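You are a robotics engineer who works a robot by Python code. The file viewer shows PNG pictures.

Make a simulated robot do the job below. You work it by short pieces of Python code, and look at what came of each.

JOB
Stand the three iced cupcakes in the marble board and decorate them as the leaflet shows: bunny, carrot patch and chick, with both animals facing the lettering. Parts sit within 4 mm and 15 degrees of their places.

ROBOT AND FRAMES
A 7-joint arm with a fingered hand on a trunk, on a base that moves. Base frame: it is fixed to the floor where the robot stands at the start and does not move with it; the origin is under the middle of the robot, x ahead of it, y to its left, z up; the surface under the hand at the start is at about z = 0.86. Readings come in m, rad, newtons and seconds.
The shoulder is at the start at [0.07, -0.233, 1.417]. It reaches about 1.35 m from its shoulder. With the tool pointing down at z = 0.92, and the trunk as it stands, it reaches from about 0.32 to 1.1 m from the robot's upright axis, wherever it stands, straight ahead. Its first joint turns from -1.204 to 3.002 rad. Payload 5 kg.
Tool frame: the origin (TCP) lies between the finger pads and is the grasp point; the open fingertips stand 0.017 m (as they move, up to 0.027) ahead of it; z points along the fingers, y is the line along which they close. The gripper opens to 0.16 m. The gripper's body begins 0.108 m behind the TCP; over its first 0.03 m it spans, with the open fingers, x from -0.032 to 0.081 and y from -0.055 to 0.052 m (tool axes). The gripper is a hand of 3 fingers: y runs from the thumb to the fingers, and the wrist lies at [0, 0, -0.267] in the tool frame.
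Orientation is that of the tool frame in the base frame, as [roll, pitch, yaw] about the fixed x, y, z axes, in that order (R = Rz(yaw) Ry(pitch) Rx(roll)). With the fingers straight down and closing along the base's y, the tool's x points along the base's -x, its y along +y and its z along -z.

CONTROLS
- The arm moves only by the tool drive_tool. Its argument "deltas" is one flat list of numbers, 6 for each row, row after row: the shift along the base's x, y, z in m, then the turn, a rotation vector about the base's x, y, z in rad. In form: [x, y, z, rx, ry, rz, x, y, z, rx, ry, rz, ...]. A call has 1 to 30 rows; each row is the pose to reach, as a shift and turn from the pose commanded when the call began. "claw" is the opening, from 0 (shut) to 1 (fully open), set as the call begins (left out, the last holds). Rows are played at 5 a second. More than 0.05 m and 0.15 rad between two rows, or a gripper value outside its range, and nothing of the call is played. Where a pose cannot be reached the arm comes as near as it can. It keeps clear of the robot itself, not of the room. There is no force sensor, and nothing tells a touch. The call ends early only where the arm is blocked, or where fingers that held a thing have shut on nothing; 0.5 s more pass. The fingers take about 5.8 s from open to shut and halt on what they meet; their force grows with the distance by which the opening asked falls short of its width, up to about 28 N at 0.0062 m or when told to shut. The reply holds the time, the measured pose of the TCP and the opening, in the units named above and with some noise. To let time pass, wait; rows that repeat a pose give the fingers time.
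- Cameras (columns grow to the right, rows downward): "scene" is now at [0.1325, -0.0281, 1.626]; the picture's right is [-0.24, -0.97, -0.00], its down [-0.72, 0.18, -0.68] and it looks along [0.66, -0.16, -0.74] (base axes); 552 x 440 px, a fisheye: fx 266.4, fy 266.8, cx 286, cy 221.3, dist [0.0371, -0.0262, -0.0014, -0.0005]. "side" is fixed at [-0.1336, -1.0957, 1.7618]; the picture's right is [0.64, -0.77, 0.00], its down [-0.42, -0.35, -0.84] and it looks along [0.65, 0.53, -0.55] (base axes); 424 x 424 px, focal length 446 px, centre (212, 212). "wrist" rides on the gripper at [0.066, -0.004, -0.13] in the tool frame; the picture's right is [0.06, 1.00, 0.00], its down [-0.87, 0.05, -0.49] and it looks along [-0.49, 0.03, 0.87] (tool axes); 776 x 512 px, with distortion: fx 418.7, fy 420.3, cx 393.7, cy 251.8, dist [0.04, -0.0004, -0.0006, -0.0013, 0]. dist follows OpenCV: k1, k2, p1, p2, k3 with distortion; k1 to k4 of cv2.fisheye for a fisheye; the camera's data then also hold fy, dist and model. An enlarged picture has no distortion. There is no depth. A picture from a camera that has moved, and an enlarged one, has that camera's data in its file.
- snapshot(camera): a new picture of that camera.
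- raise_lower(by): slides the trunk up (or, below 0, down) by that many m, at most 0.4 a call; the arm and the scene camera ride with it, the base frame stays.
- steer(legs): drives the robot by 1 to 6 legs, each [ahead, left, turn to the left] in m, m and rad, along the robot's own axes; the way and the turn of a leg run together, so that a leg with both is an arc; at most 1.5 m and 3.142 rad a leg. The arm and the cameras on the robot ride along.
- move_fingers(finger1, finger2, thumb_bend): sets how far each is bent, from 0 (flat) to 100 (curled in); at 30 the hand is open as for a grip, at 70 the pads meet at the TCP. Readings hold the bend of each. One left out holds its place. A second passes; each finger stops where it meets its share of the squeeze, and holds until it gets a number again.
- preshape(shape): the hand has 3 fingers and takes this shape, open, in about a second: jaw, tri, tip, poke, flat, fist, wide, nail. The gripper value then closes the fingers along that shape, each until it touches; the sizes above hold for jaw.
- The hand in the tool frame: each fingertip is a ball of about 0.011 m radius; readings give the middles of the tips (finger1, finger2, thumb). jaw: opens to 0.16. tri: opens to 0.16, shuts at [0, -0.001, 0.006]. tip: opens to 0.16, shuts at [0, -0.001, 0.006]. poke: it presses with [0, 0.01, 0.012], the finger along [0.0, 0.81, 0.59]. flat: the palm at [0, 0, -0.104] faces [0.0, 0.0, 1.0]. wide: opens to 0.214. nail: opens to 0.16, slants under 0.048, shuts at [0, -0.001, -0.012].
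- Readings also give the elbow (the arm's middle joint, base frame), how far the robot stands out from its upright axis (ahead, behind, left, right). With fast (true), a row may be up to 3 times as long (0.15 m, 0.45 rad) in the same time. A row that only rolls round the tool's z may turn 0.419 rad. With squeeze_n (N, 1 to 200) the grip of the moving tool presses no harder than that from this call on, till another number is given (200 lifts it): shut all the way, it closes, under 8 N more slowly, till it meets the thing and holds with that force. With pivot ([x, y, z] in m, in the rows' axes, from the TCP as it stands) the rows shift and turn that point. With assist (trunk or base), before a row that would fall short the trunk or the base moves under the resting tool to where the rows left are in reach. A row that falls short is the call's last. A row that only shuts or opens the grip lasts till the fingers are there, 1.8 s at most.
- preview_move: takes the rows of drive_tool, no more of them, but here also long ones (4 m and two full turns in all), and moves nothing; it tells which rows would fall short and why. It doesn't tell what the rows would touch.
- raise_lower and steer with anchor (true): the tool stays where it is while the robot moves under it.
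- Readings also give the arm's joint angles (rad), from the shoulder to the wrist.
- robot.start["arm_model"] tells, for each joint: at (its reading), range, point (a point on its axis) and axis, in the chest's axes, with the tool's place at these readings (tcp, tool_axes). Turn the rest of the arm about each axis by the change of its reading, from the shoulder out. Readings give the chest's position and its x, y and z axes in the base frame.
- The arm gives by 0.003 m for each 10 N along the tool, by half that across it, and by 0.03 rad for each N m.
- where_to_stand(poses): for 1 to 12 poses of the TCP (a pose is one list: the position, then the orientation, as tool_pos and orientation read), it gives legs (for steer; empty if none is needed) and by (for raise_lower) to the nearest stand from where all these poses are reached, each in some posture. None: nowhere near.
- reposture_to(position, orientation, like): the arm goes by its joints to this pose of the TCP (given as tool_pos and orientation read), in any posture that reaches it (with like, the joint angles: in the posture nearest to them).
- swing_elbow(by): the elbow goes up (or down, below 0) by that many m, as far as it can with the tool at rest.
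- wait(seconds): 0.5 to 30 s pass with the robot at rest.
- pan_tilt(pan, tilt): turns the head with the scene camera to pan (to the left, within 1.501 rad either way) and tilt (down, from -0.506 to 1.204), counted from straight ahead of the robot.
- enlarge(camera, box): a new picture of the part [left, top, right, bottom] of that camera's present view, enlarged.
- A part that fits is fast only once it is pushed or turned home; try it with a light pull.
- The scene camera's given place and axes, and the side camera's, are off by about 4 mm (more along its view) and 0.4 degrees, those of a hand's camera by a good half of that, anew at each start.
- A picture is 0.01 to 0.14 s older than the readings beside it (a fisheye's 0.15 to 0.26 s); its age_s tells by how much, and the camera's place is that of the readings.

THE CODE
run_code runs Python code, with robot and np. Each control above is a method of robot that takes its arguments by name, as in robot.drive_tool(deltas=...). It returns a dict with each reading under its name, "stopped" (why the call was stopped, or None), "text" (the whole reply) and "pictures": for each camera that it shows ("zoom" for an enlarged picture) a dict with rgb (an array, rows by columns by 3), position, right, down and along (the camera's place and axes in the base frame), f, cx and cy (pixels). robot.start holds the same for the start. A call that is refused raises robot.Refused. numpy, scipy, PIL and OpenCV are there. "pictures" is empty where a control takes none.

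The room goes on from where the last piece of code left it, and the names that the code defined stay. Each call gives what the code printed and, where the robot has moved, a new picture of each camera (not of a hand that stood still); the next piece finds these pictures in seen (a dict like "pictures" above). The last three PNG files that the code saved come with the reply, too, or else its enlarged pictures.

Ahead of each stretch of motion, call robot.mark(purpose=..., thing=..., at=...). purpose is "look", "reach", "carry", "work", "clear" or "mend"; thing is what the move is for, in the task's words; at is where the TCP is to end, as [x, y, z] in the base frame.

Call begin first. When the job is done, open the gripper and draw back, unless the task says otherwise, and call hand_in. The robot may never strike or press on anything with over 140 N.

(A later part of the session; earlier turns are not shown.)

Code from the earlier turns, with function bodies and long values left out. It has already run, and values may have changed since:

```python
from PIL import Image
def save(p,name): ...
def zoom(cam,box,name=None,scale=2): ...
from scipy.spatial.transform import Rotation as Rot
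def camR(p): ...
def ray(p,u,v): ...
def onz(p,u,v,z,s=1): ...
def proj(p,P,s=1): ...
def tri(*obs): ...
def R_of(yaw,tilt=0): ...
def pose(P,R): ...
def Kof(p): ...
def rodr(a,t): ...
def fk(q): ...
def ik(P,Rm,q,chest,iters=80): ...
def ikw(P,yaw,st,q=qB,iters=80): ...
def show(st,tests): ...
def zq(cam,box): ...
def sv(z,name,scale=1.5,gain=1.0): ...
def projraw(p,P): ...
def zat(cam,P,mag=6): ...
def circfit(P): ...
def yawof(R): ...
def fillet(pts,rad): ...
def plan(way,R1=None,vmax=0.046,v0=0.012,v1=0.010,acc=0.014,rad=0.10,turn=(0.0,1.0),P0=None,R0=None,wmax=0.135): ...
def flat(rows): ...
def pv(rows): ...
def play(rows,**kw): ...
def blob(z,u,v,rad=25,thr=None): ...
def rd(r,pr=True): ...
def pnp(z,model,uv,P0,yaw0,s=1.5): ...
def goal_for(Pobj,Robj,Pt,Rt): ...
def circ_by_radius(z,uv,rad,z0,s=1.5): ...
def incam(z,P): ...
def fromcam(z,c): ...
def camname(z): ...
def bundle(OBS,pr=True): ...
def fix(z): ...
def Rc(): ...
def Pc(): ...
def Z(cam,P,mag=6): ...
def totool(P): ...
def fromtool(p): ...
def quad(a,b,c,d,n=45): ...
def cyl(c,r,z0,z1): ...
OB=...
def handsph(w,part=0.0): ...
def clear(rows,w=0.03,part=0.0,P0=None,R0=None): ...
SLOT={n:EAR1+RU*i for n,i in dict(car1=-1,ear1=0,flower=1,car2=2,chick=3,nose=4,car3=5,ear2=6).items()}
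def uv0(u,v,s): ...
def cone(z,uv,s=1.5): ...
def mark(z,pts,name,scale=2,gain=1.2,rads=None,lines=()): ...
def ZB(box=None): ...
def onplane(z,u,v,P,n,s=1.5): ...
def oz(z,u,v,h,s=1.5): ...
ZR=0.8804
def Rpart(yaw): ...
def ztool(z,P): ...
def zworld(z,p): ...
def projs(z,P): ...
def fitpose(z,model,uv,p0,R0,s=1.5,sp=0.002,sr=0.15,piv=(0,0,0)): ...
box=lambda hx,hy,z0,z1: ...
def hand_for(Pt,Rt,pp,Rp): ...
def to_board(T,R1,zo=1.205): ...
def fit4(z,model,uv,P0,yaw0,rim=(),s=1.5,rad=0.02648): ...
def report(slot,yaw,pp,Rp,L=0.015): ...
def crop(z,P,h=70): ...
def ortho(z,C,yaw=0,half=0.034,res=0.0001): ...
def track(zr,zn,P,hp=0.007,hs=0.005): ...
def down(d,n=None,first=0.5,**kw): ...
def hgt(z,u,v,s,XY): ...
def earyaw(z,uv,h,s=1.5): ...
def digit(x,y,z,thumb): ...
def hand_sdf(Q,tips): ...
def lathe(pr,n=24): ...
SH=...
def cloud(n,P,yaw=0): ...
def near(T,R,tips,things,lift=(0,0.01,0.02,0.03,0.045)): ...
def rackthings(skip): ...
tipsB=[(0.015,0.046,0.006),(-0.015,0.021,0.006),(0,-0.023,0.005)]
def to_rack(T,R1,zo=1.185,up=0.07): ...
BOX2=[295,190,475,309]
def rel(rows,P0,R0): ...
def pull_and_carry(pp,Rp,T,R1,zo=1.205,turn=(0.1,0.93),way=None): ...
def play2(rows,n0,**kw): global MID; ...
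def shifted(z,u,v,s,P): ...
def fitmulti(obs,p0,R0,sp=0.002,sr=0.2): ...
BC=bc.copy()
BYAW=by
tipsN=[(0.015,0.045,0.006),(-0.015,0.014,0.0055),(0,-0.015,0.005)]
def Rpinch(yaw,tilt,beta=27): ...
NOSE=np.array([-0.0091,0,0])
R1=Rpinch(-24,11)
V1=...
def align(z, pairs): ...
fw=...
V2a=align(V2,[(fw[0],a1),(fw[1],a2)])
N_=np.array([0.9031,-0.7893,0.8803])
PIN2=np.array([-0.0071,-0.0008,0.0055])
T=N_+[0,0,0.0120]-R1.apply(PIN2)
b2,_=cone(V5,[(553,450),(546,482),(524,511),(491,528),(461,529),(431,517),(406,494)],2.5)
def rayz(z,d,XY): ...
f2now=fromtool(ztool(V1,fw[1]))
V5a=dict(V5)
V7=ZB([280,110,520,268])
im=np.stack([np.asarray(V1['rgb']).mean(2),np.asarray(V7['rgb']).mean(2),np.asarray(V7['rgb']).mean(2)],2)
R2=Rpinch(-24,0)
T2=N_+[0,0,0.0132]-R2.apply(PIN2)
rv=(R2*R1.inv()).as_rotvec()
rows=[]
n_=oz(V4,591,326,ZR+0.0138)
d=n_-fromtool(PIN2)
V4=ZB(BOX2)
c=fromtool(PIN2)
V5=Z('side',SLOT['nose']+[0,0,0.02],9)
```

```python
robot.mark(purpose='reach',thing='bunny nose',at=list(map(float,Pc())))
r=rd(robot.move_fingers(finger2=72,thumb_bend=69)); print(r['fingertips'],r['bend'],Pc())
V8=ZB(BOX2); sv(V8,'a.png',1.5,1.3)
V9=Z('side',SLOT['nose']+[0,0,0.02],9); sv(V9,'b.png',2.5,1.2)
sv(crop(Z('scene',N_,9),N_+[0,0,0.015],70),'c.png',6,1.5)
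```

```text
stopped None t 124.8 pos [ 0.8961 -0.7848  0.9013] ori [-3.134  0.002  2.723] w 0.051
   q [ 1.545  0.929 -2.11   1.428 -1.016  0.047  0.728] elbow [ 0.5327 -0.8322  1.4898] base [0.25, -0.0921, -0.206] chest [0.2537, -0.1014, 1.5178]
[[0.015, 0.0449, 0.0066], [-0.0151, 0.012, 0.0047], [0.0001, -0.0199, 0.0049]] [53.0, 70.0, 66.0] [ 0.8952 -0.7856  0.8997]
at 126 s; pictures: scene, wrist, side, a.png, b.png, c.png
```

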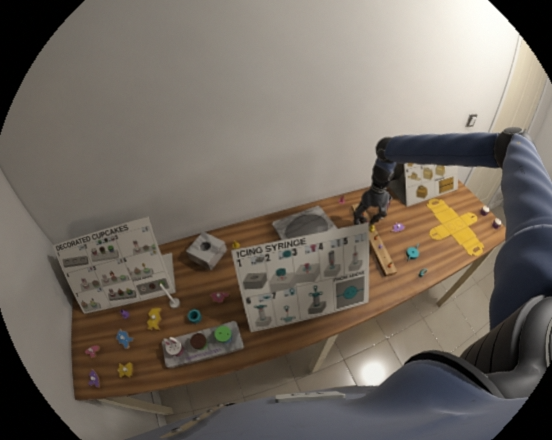

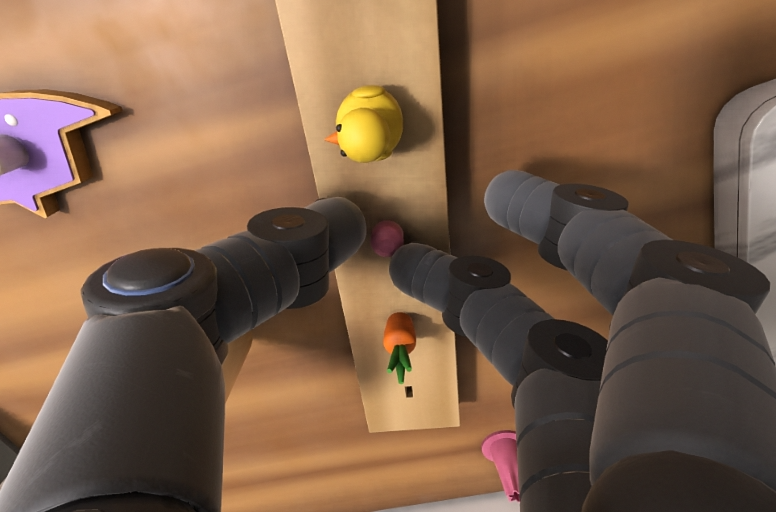

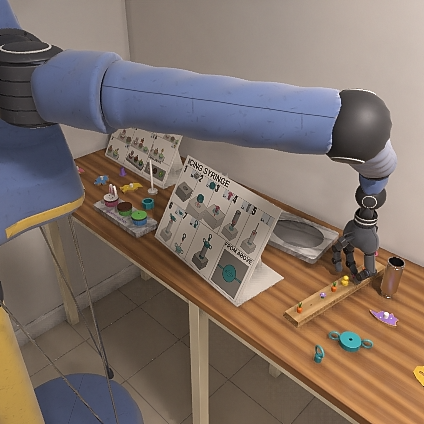

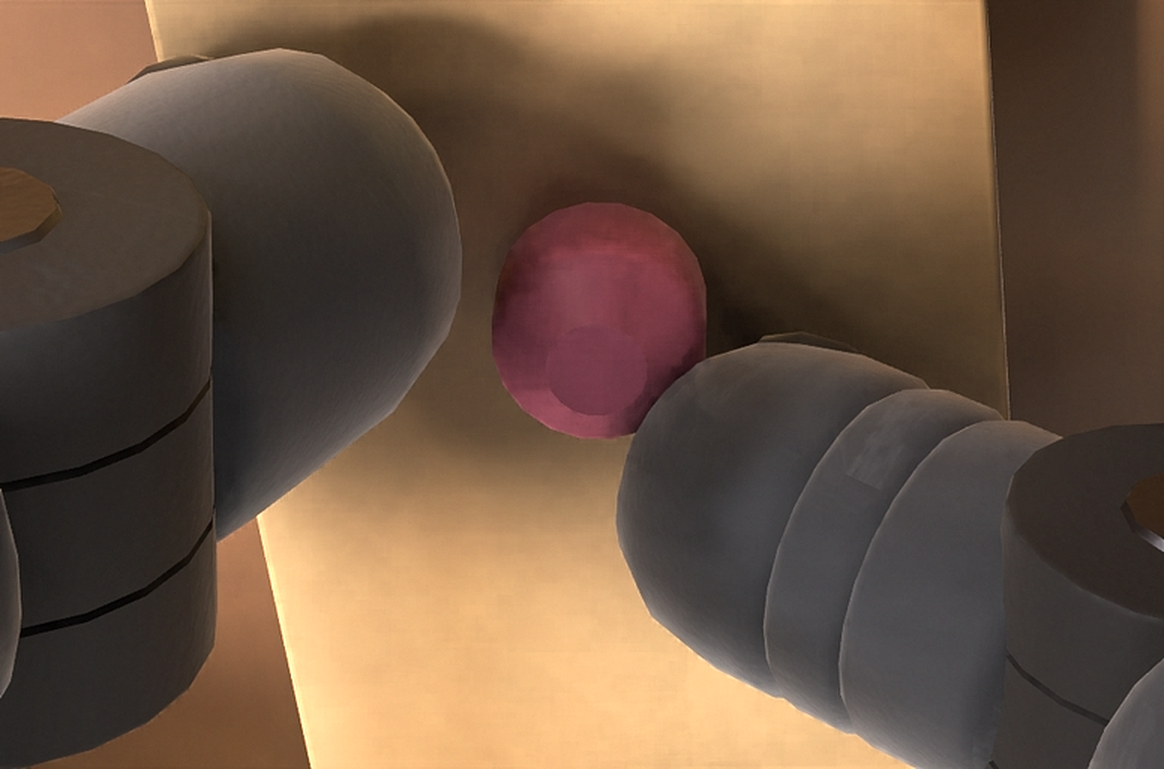

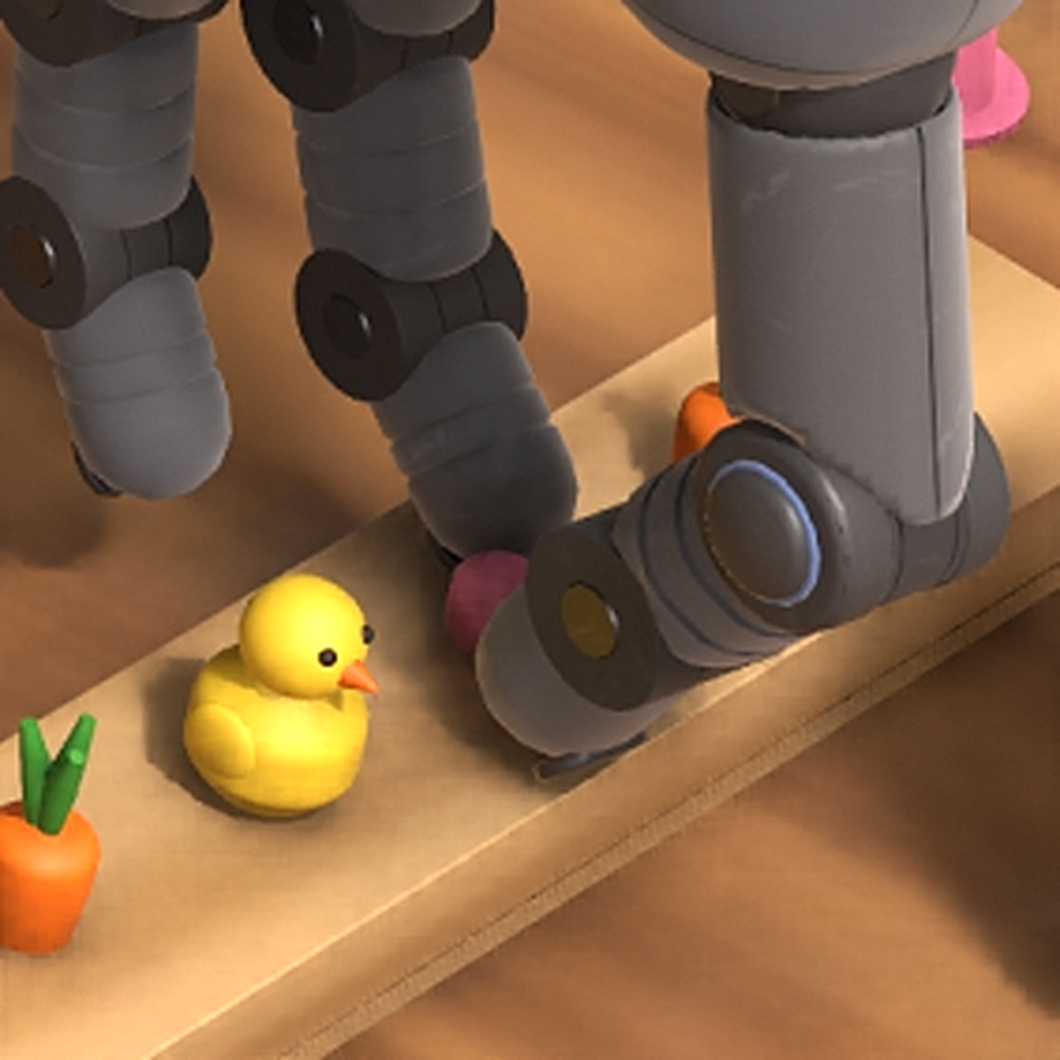

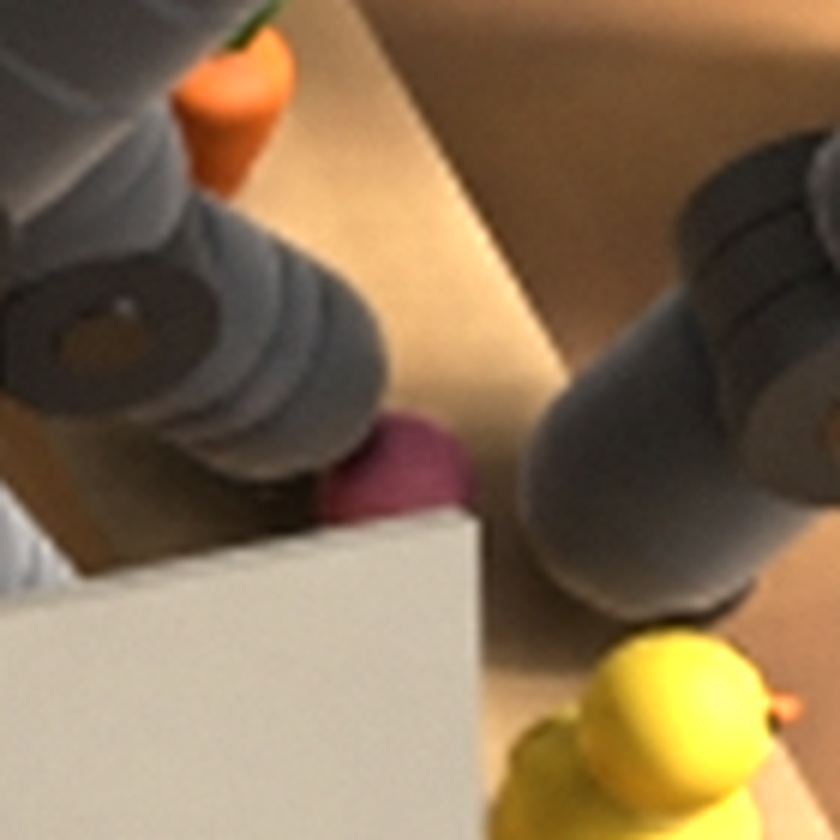

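```python
robot.mark(purpose='mend',thing='bunny nose',at=list(map(float,Pc())))
r=play([[0,0,0.0013,0,0,0]]*3); print(Pc())
V8=ZB(BOX2); sv(V8,'a.png',1.5,1.3)
V9=Z('side',SLOT['nose']+[0,0,0.02],9); sv(V9,'b.png',2.5,1.2)
```

```text
stopped None t 126.8 pos [ 0.8964 -0.7844  0.9017] ori [-3.136  0.004  2.721] w 0.0515
   q [ 1.545  0.929 -2.11   1.428 -1.014  0.049  0.728] elbow [ 0.5327 -0.8322  1.4898] base [0.25, -0.0921, -0.206] chest [0.2538, -0.1013, 1.5178]
   tips [[0.015, 0.0449, 0.0066], [-0.015, 0.0116, 0.0059], [0.0009, -0.0219, 0.0046]] bend [53.0, 70.0, 66.0]
[ 0.8961 -0.7849  0.9014]
at 127 s; pictures: scene, wrist, side, a.png, b.png
```

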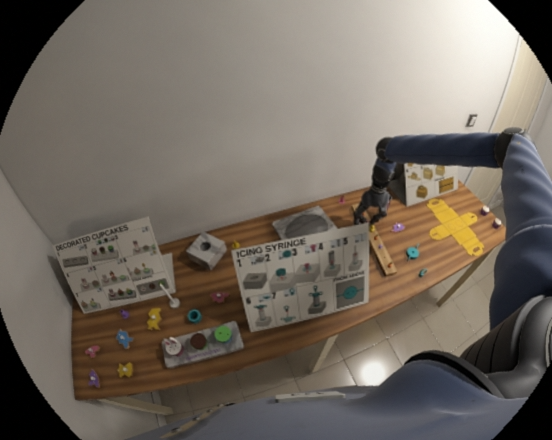

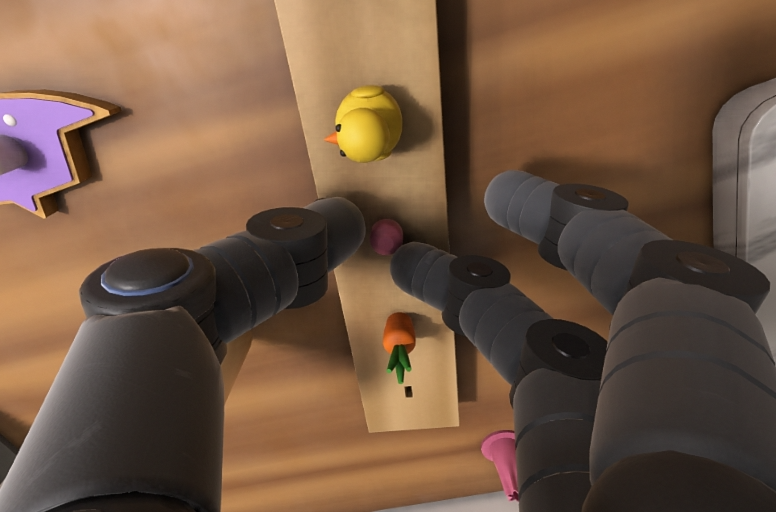

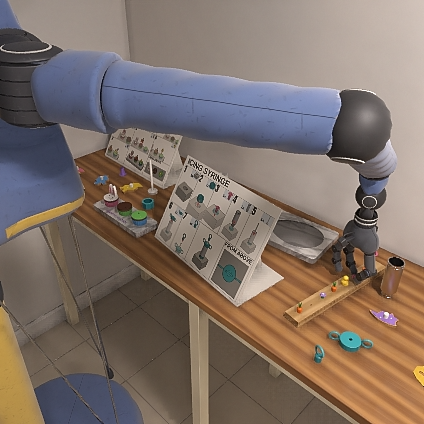

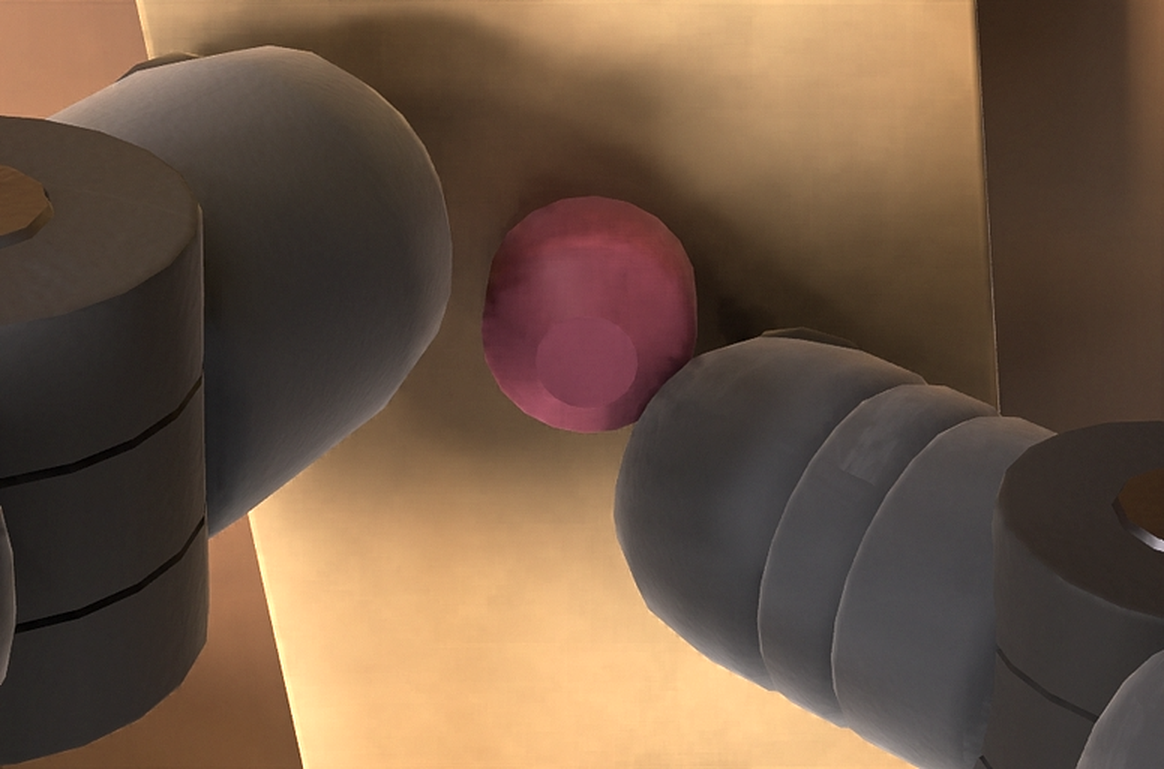

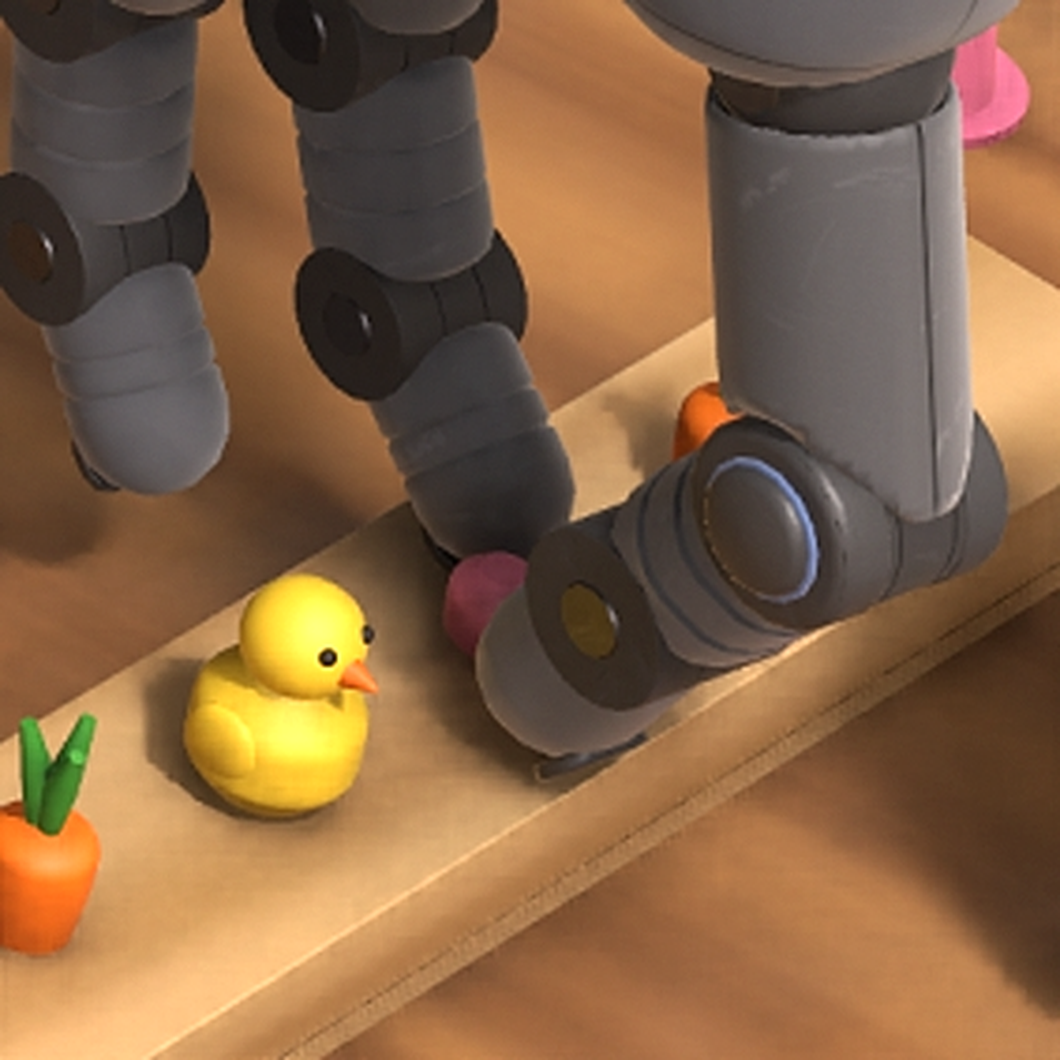

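```python
r=play([[0,0,0.0012,0,0,0]]); print(Pc())
r=rd(robot.move_fingers(finger2=72,thumb_bend=69.5)); print(r['fingertips'],r['bend'],Pc())
V8=ZB(BOX2); sv(V8,'a.png',1.5,1.3)
V9=Z('side',SLOT['nose']+[0,0,0.02],9); sv(V9,'b.png',2.5,1.2)
sv(crop(Z('scene',N_,9),N_+[0,0,0.015],70),'c.png',6,1.5)
```

```text
stopped None t 127.7 pos [ 0.8956 -0.7853  0.9006] ori [-3.136  0.004  2.721] w 0.0513
   q [ 1.546  0.93  -2.108  1.431 -1.016  0.047  0.728] elbow [ 0.5319 -0.8332  1.4892] base [0.25, -0.0921, -0.206] chest [0.2542, -0.1015, 1.5178]
   tips [[0.015, 0.0449, 0.0066], [-0.0153, 0.0085, 0.0045], [-0.0002, -0.0197, 0.0062]] bend [53.0, 71.0, 67.0]
[ 0.8957 -0.7847  0.9025]
stopped None t 128.9 pos [ 0.8967 -0.7846  0.9015] ori [-3.141  0.004  2.723] w 0.0444
   q [ 1.545  0.934 -2.107  1.431 -1.012  0.047  0.728] elbow [ 0.5273 -0.8328  1.4923] base [0.25, -0.0922, -0.206] chest [0.2542, -0.1018, 1.5178]
[[0.015, 0.0449, 0.0066], [-0.0154, 0.0087, 0.0047], [0.0, -0.0128, 0.0041]] [53.0, 71.0, 69.0] [ 0.8955 -0.7854  0.9016]
at 129 s; pictures: scene, wrist, side, a.png, b.png, c.png
```

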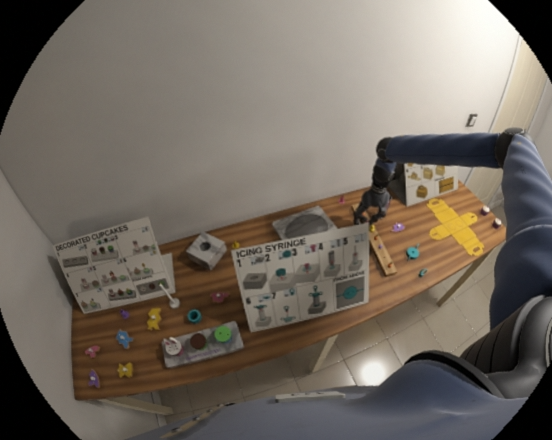

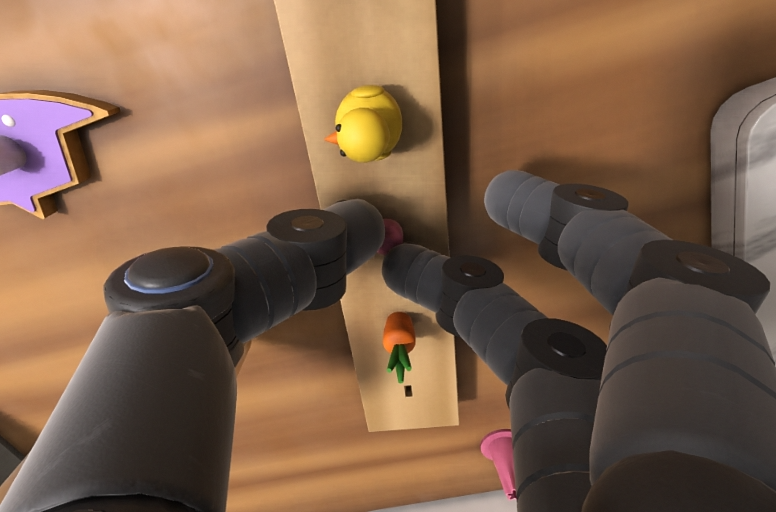

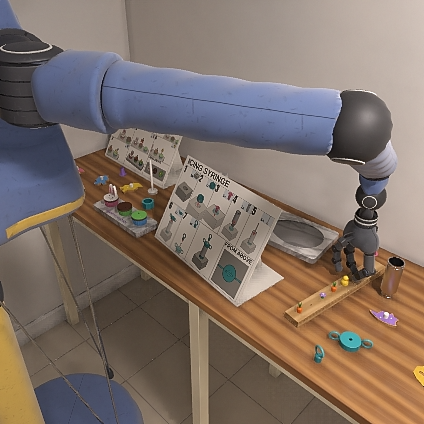

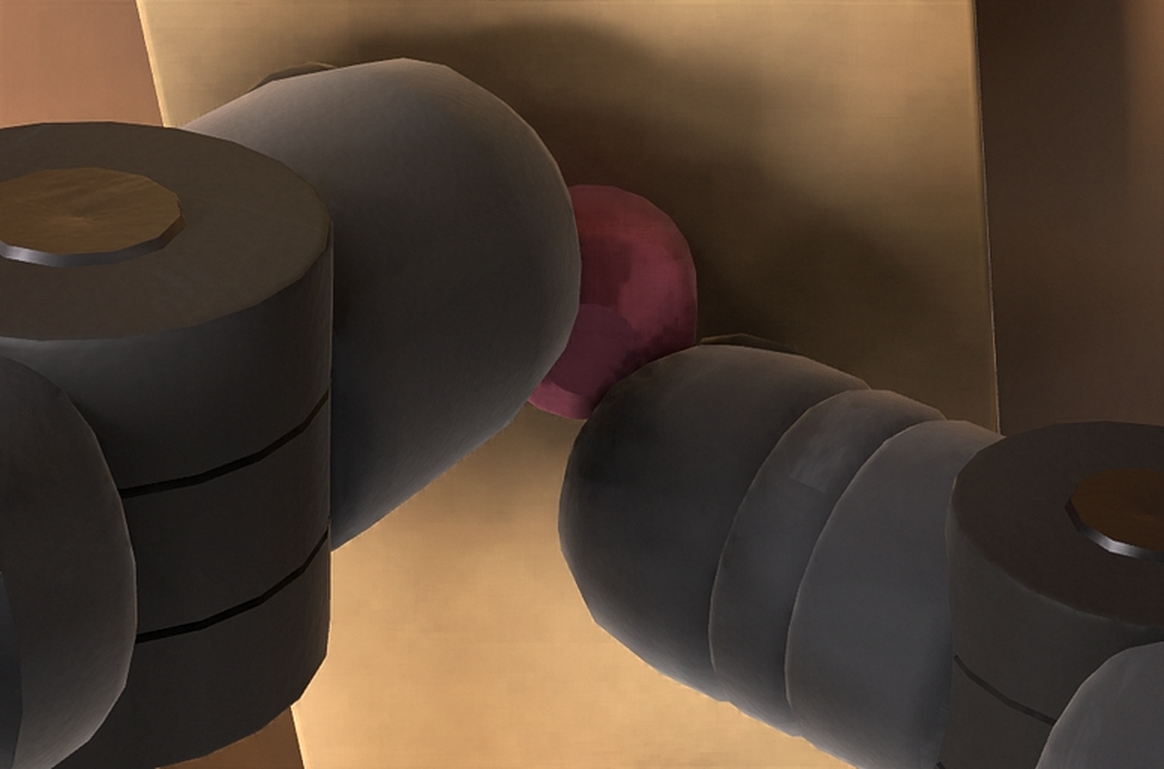

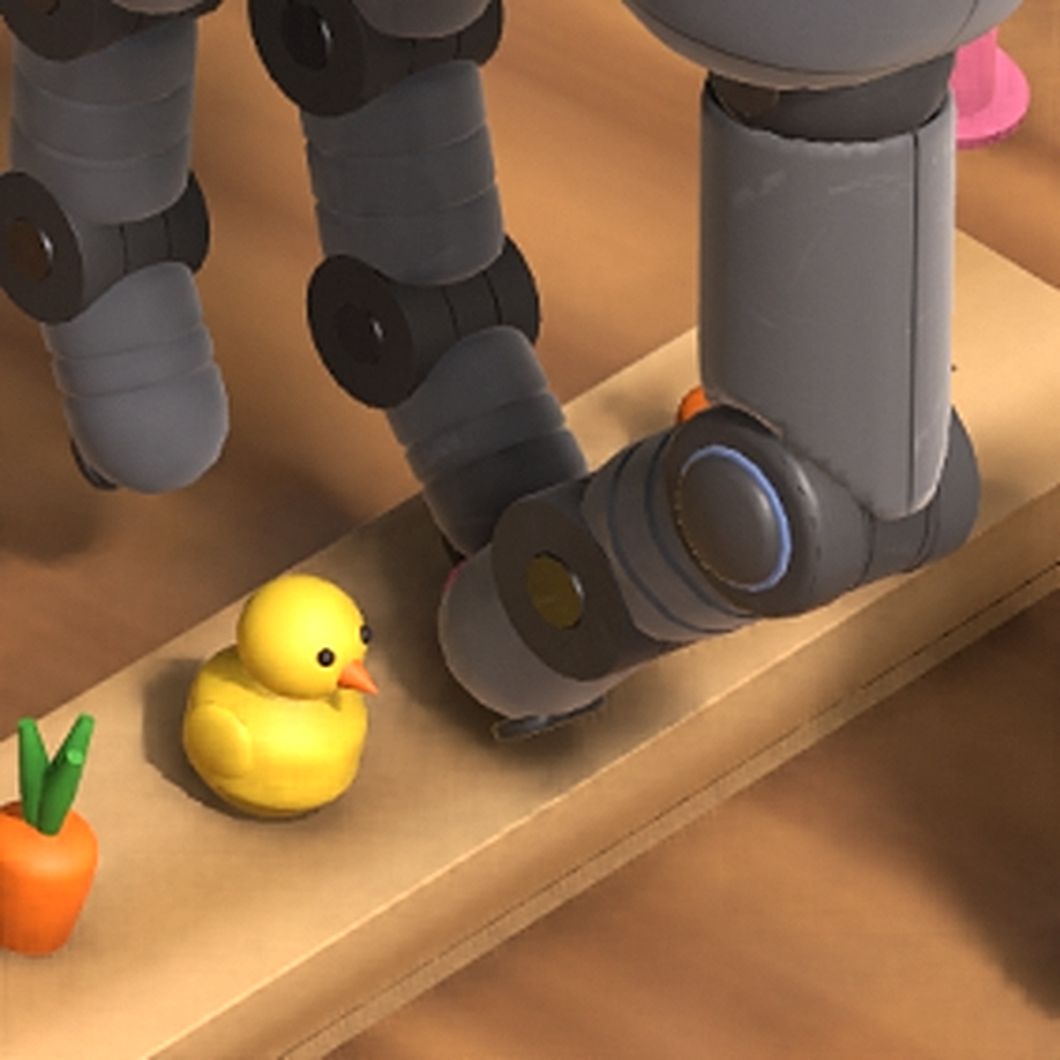

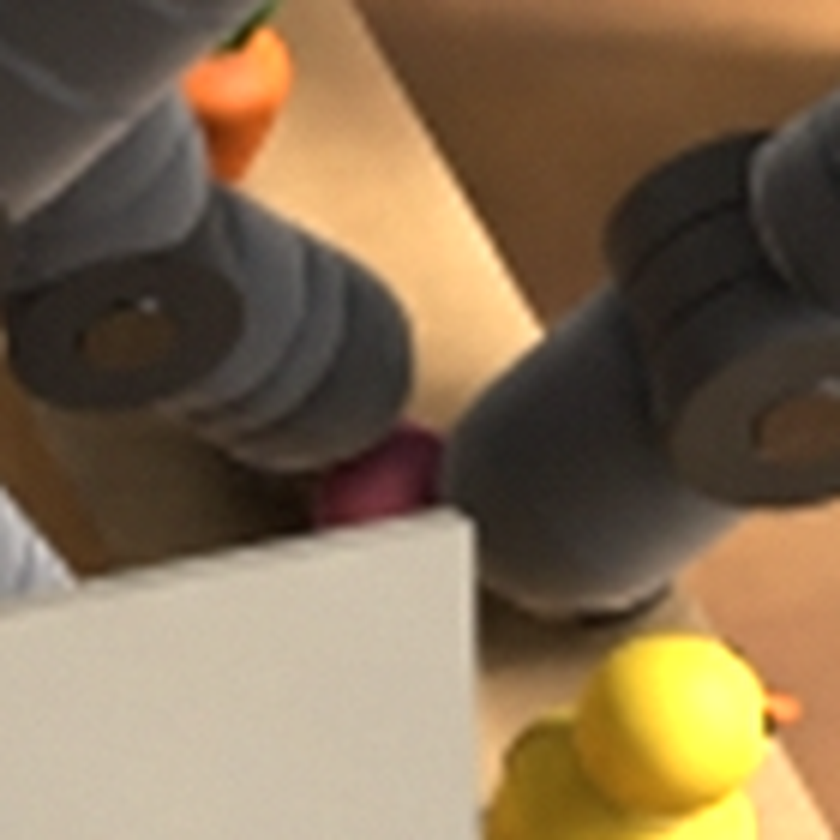

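```python
r=rd(robot.move_fingers(finger2=68.5,thumb_bend=67.7)); print(r['fingertips'],r['bend'],Pc())
V10=ZB(BOX2); c=fromtool(PIN2); mark(V10,[np.r_[c[:2],ZR+0.0138],np.r_[c[:2],ZR]],'a.png',1.5,1.3)
V11=Z('side',SLOT['nose']+[0,0,0.02],9); sv(crop(V11,N_+[0,-0.008,0.005],80),'b.png',6,1.4)
```

```text
stopped None t 130.2 pos [ 0.8944 -0.7863  0.9008] ori [-3.137  0.003  2.725] w 0.0471
   q [ 1.545  0.932 -2.108  1.431 -1.016  0.045  0.728] elbow [ 0.5273 -0.8328  1.4923] base [0.25, -0.0921, -0.206] chest [0.2538, -0.1017, 1.5178]
[[0.015, 0.0449, 0.0066], [-0.015, 0.016, 0.0067], [0.0001, -0.0156, 0.0048]] [53.0, 67.0, 68.0] [ 0.895  -0.7854  0.9015]
at 130 s; pictures: scene, wrist, side, a.png, b.png
```

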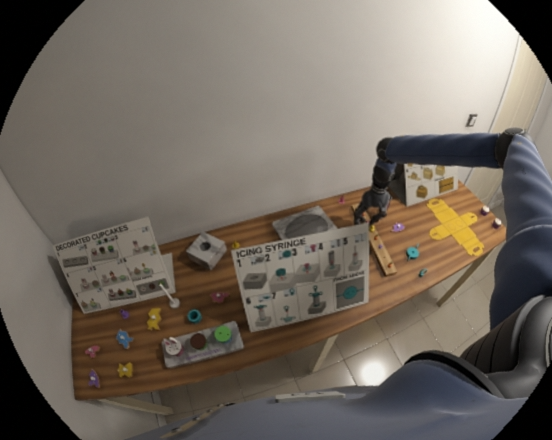

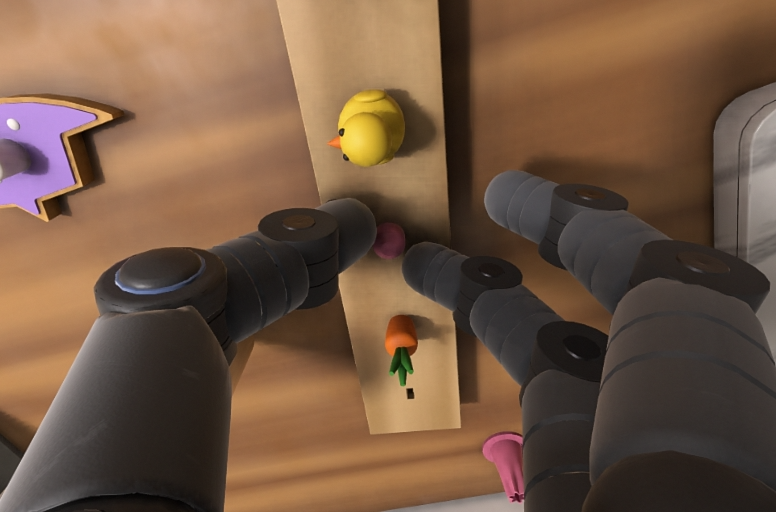

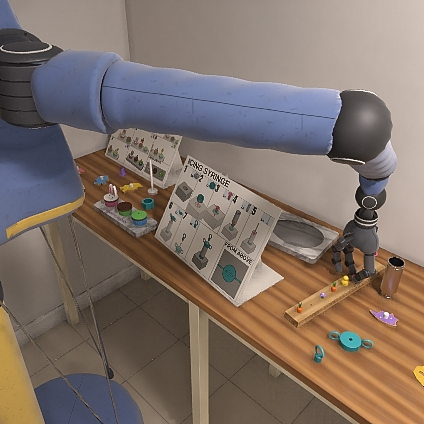

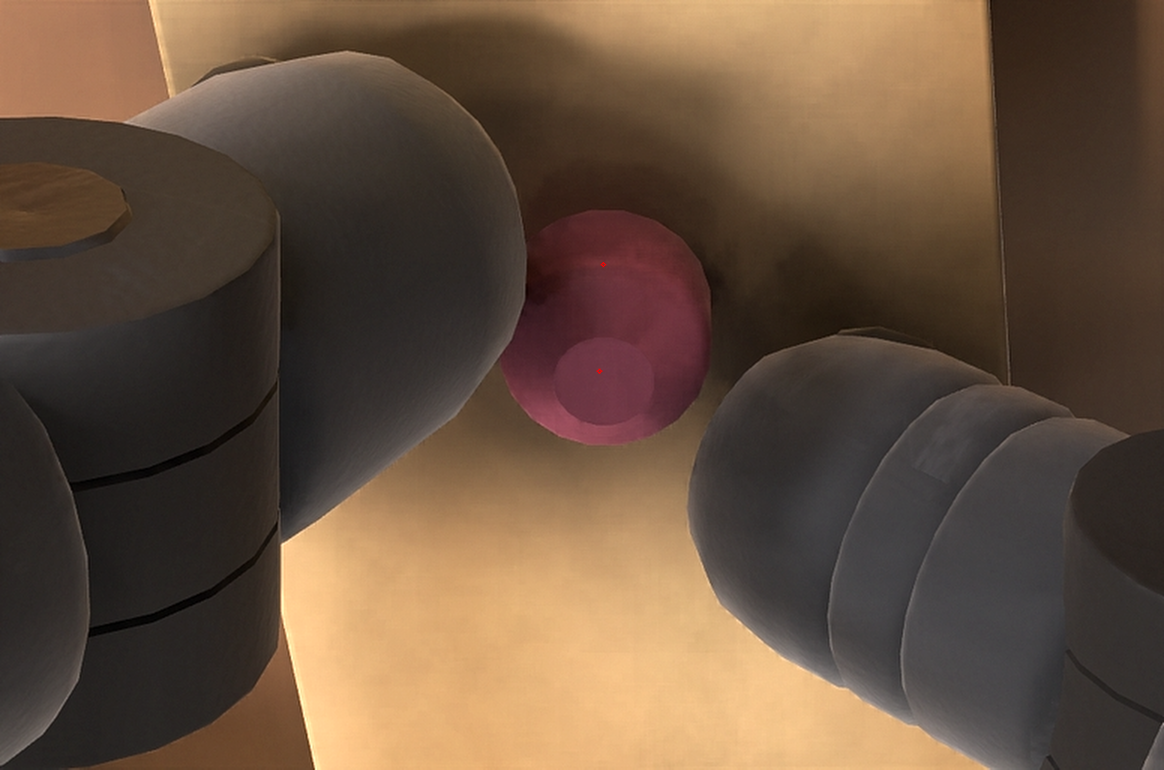

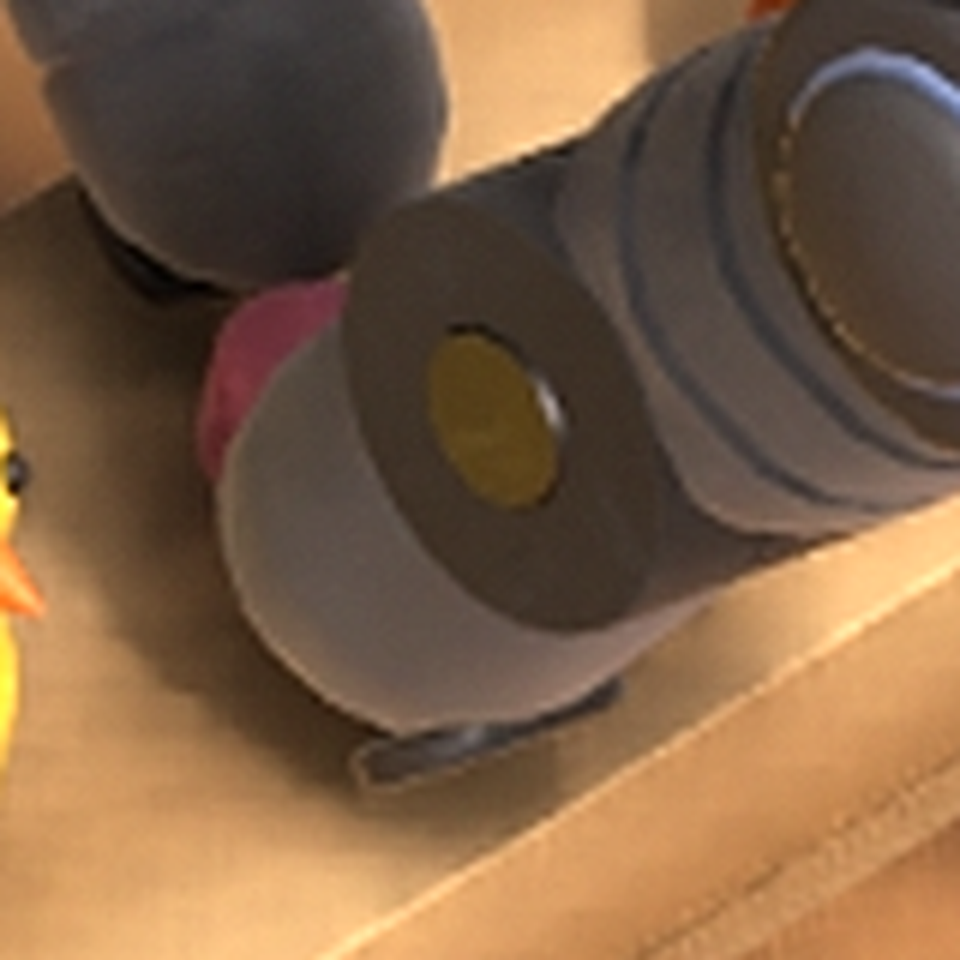

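```python
r=play([[0,0,-0.0013,0,0,0]]); print(Pc())
V12=ZB(BOX2); V13=Z('side',SLOT['nose']+[0,0,0.02],9); sv(crop(V13,N_+[0,-0.008,0.005],80),'c.png',6,1.4)
r=rd(robot.move_fingers(finger2=70.5,thumb_bend=70)); print(r['fingertips'],r['bend'],Pc())
V8=ZB(BOX2); sv(V8,'a.png',1.5,1.3)
V9=Z('side',SLOT['nose']+[0,0,0.02],9); sv(crop(V9,N_+[0,-0.008,0.005],80),'b.png',6,1.4)
```

```text
stopped None t 130.9 pos [ 0.8943 -0.7845  0.9002] ori [-3.138  0.003  2.725] w 0.0496
   q [ 1.545  0.932 -2.108  1.431 -1.014  0.047  0.728] elbow [ 0.5316 -0.8315  1.4873] base [0.25, -0.0921, -0.206] chest [0.255, -0.1031, 1.5173]
   tips [[0.015, 0.0449, 0.0066], [-0.0148, 0.015, 0.0061], [0.0008, -0.0186, 0.004]] bend [53.0, 68.0, 66.0]
[ 0.8948 -0.7844  0.8998]
stopped None t 132.2 pos [ 0.8954 -0.7848  0.9008] ori [-3.137  0.005  2.725] w 0.0434
   q [ 1.545  0.932 -2.108  1.429 -1.014  0.045  0.728] elbow [ 0.5316 -0.8315  1.4873] base [0.25, -0.0921, -0.206] chest [0.2531, -0.1024, 1.5173]
[[0.015, 0.0449, 0.0066], [-0.0149, 0.0123, 0.0075], [-0.0004, -0.0125, 0.0051]] [53.0, 69.0, 70.0] [ 0.8931 -0.7851  0.9007]
at 132 s; pictures: scene, wrist, side, c.png, a.png, b.png
```

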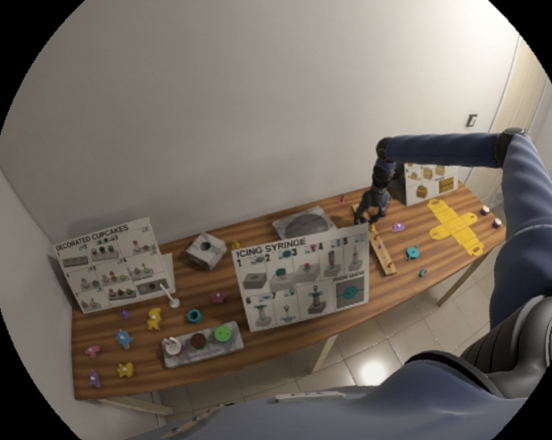

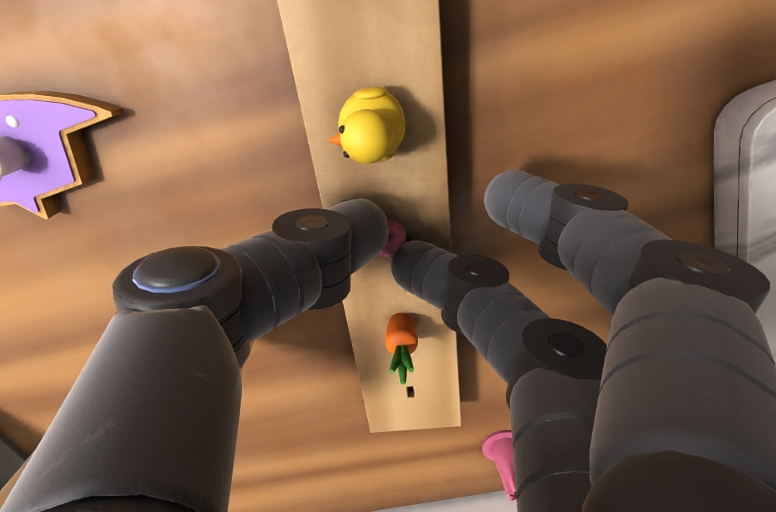

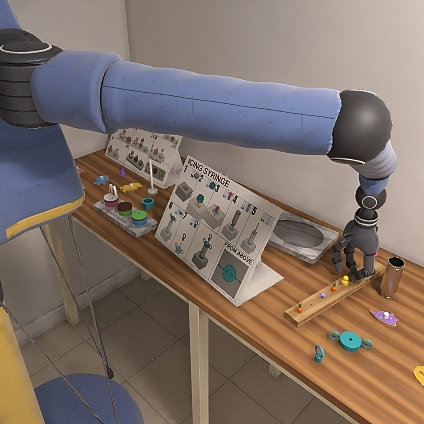

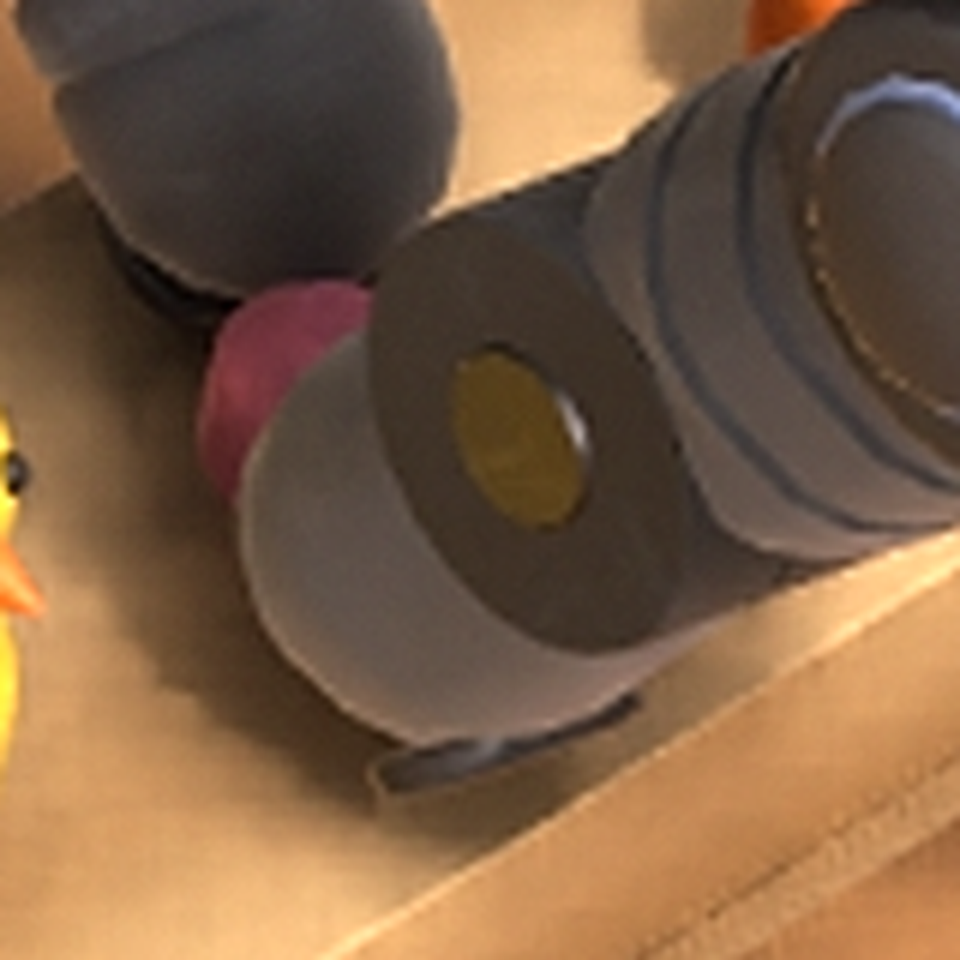

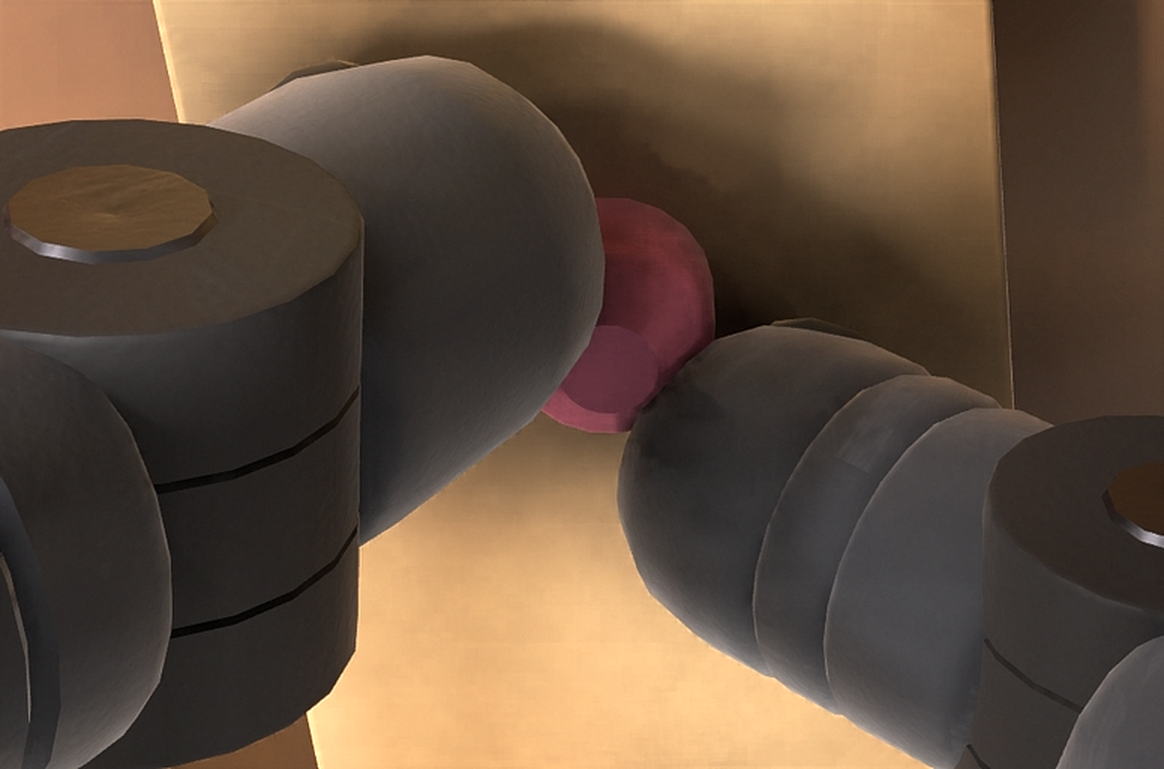

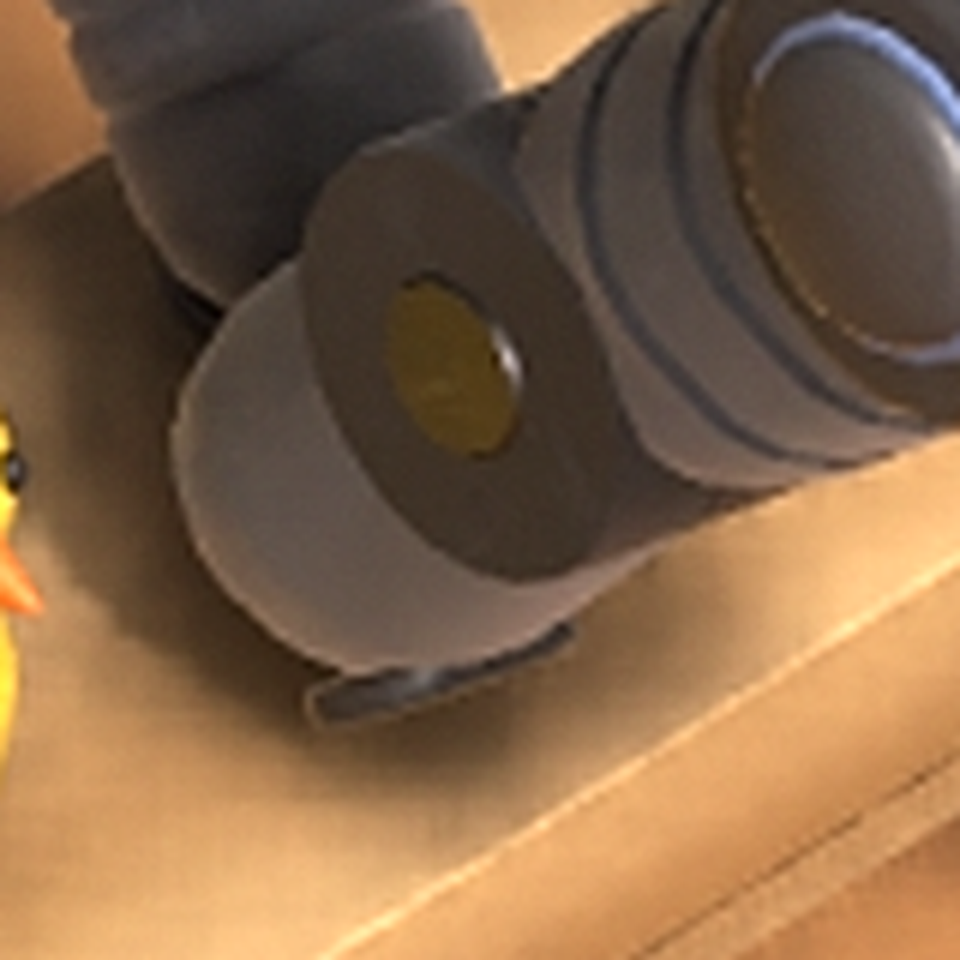

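```python
print(tipsN,tipsB,NOSE,BC,BYAW,N_,Pc(),yawof(Rc()))
print({k:v.shape for k,v in SH.items()}, list(OB))
sv(V8,'a.png',1.5,1.3); sv(V12,'b.png',1.5,1.3)
```

```text
[(0.015, 0.045, 0.006), (-0.015, 0.014, 0.0055), (0, -0.015, 0.005)] [(0.015, 0.046, 0.006), (-0.015, 0.021, 0.006), (0, -0.023, 0.005)] [-0.0091  0.      0.    ] [0.714  0.0835 0.9095] -4.3582867633779045 [ 0.9031 -0.7893  0.8803] [ 0.8931 -0.7851  0.9007] -24.060696265709325
{'car': (720, 3), 'nose': (720, 3), 'flower': (600, 3), 'chick': (840, 3), 'ear': (648, 3)} ['syr', 'cupl', 'plunger', 'barrel']
at 132 s; pictures: a.png, b.png
```

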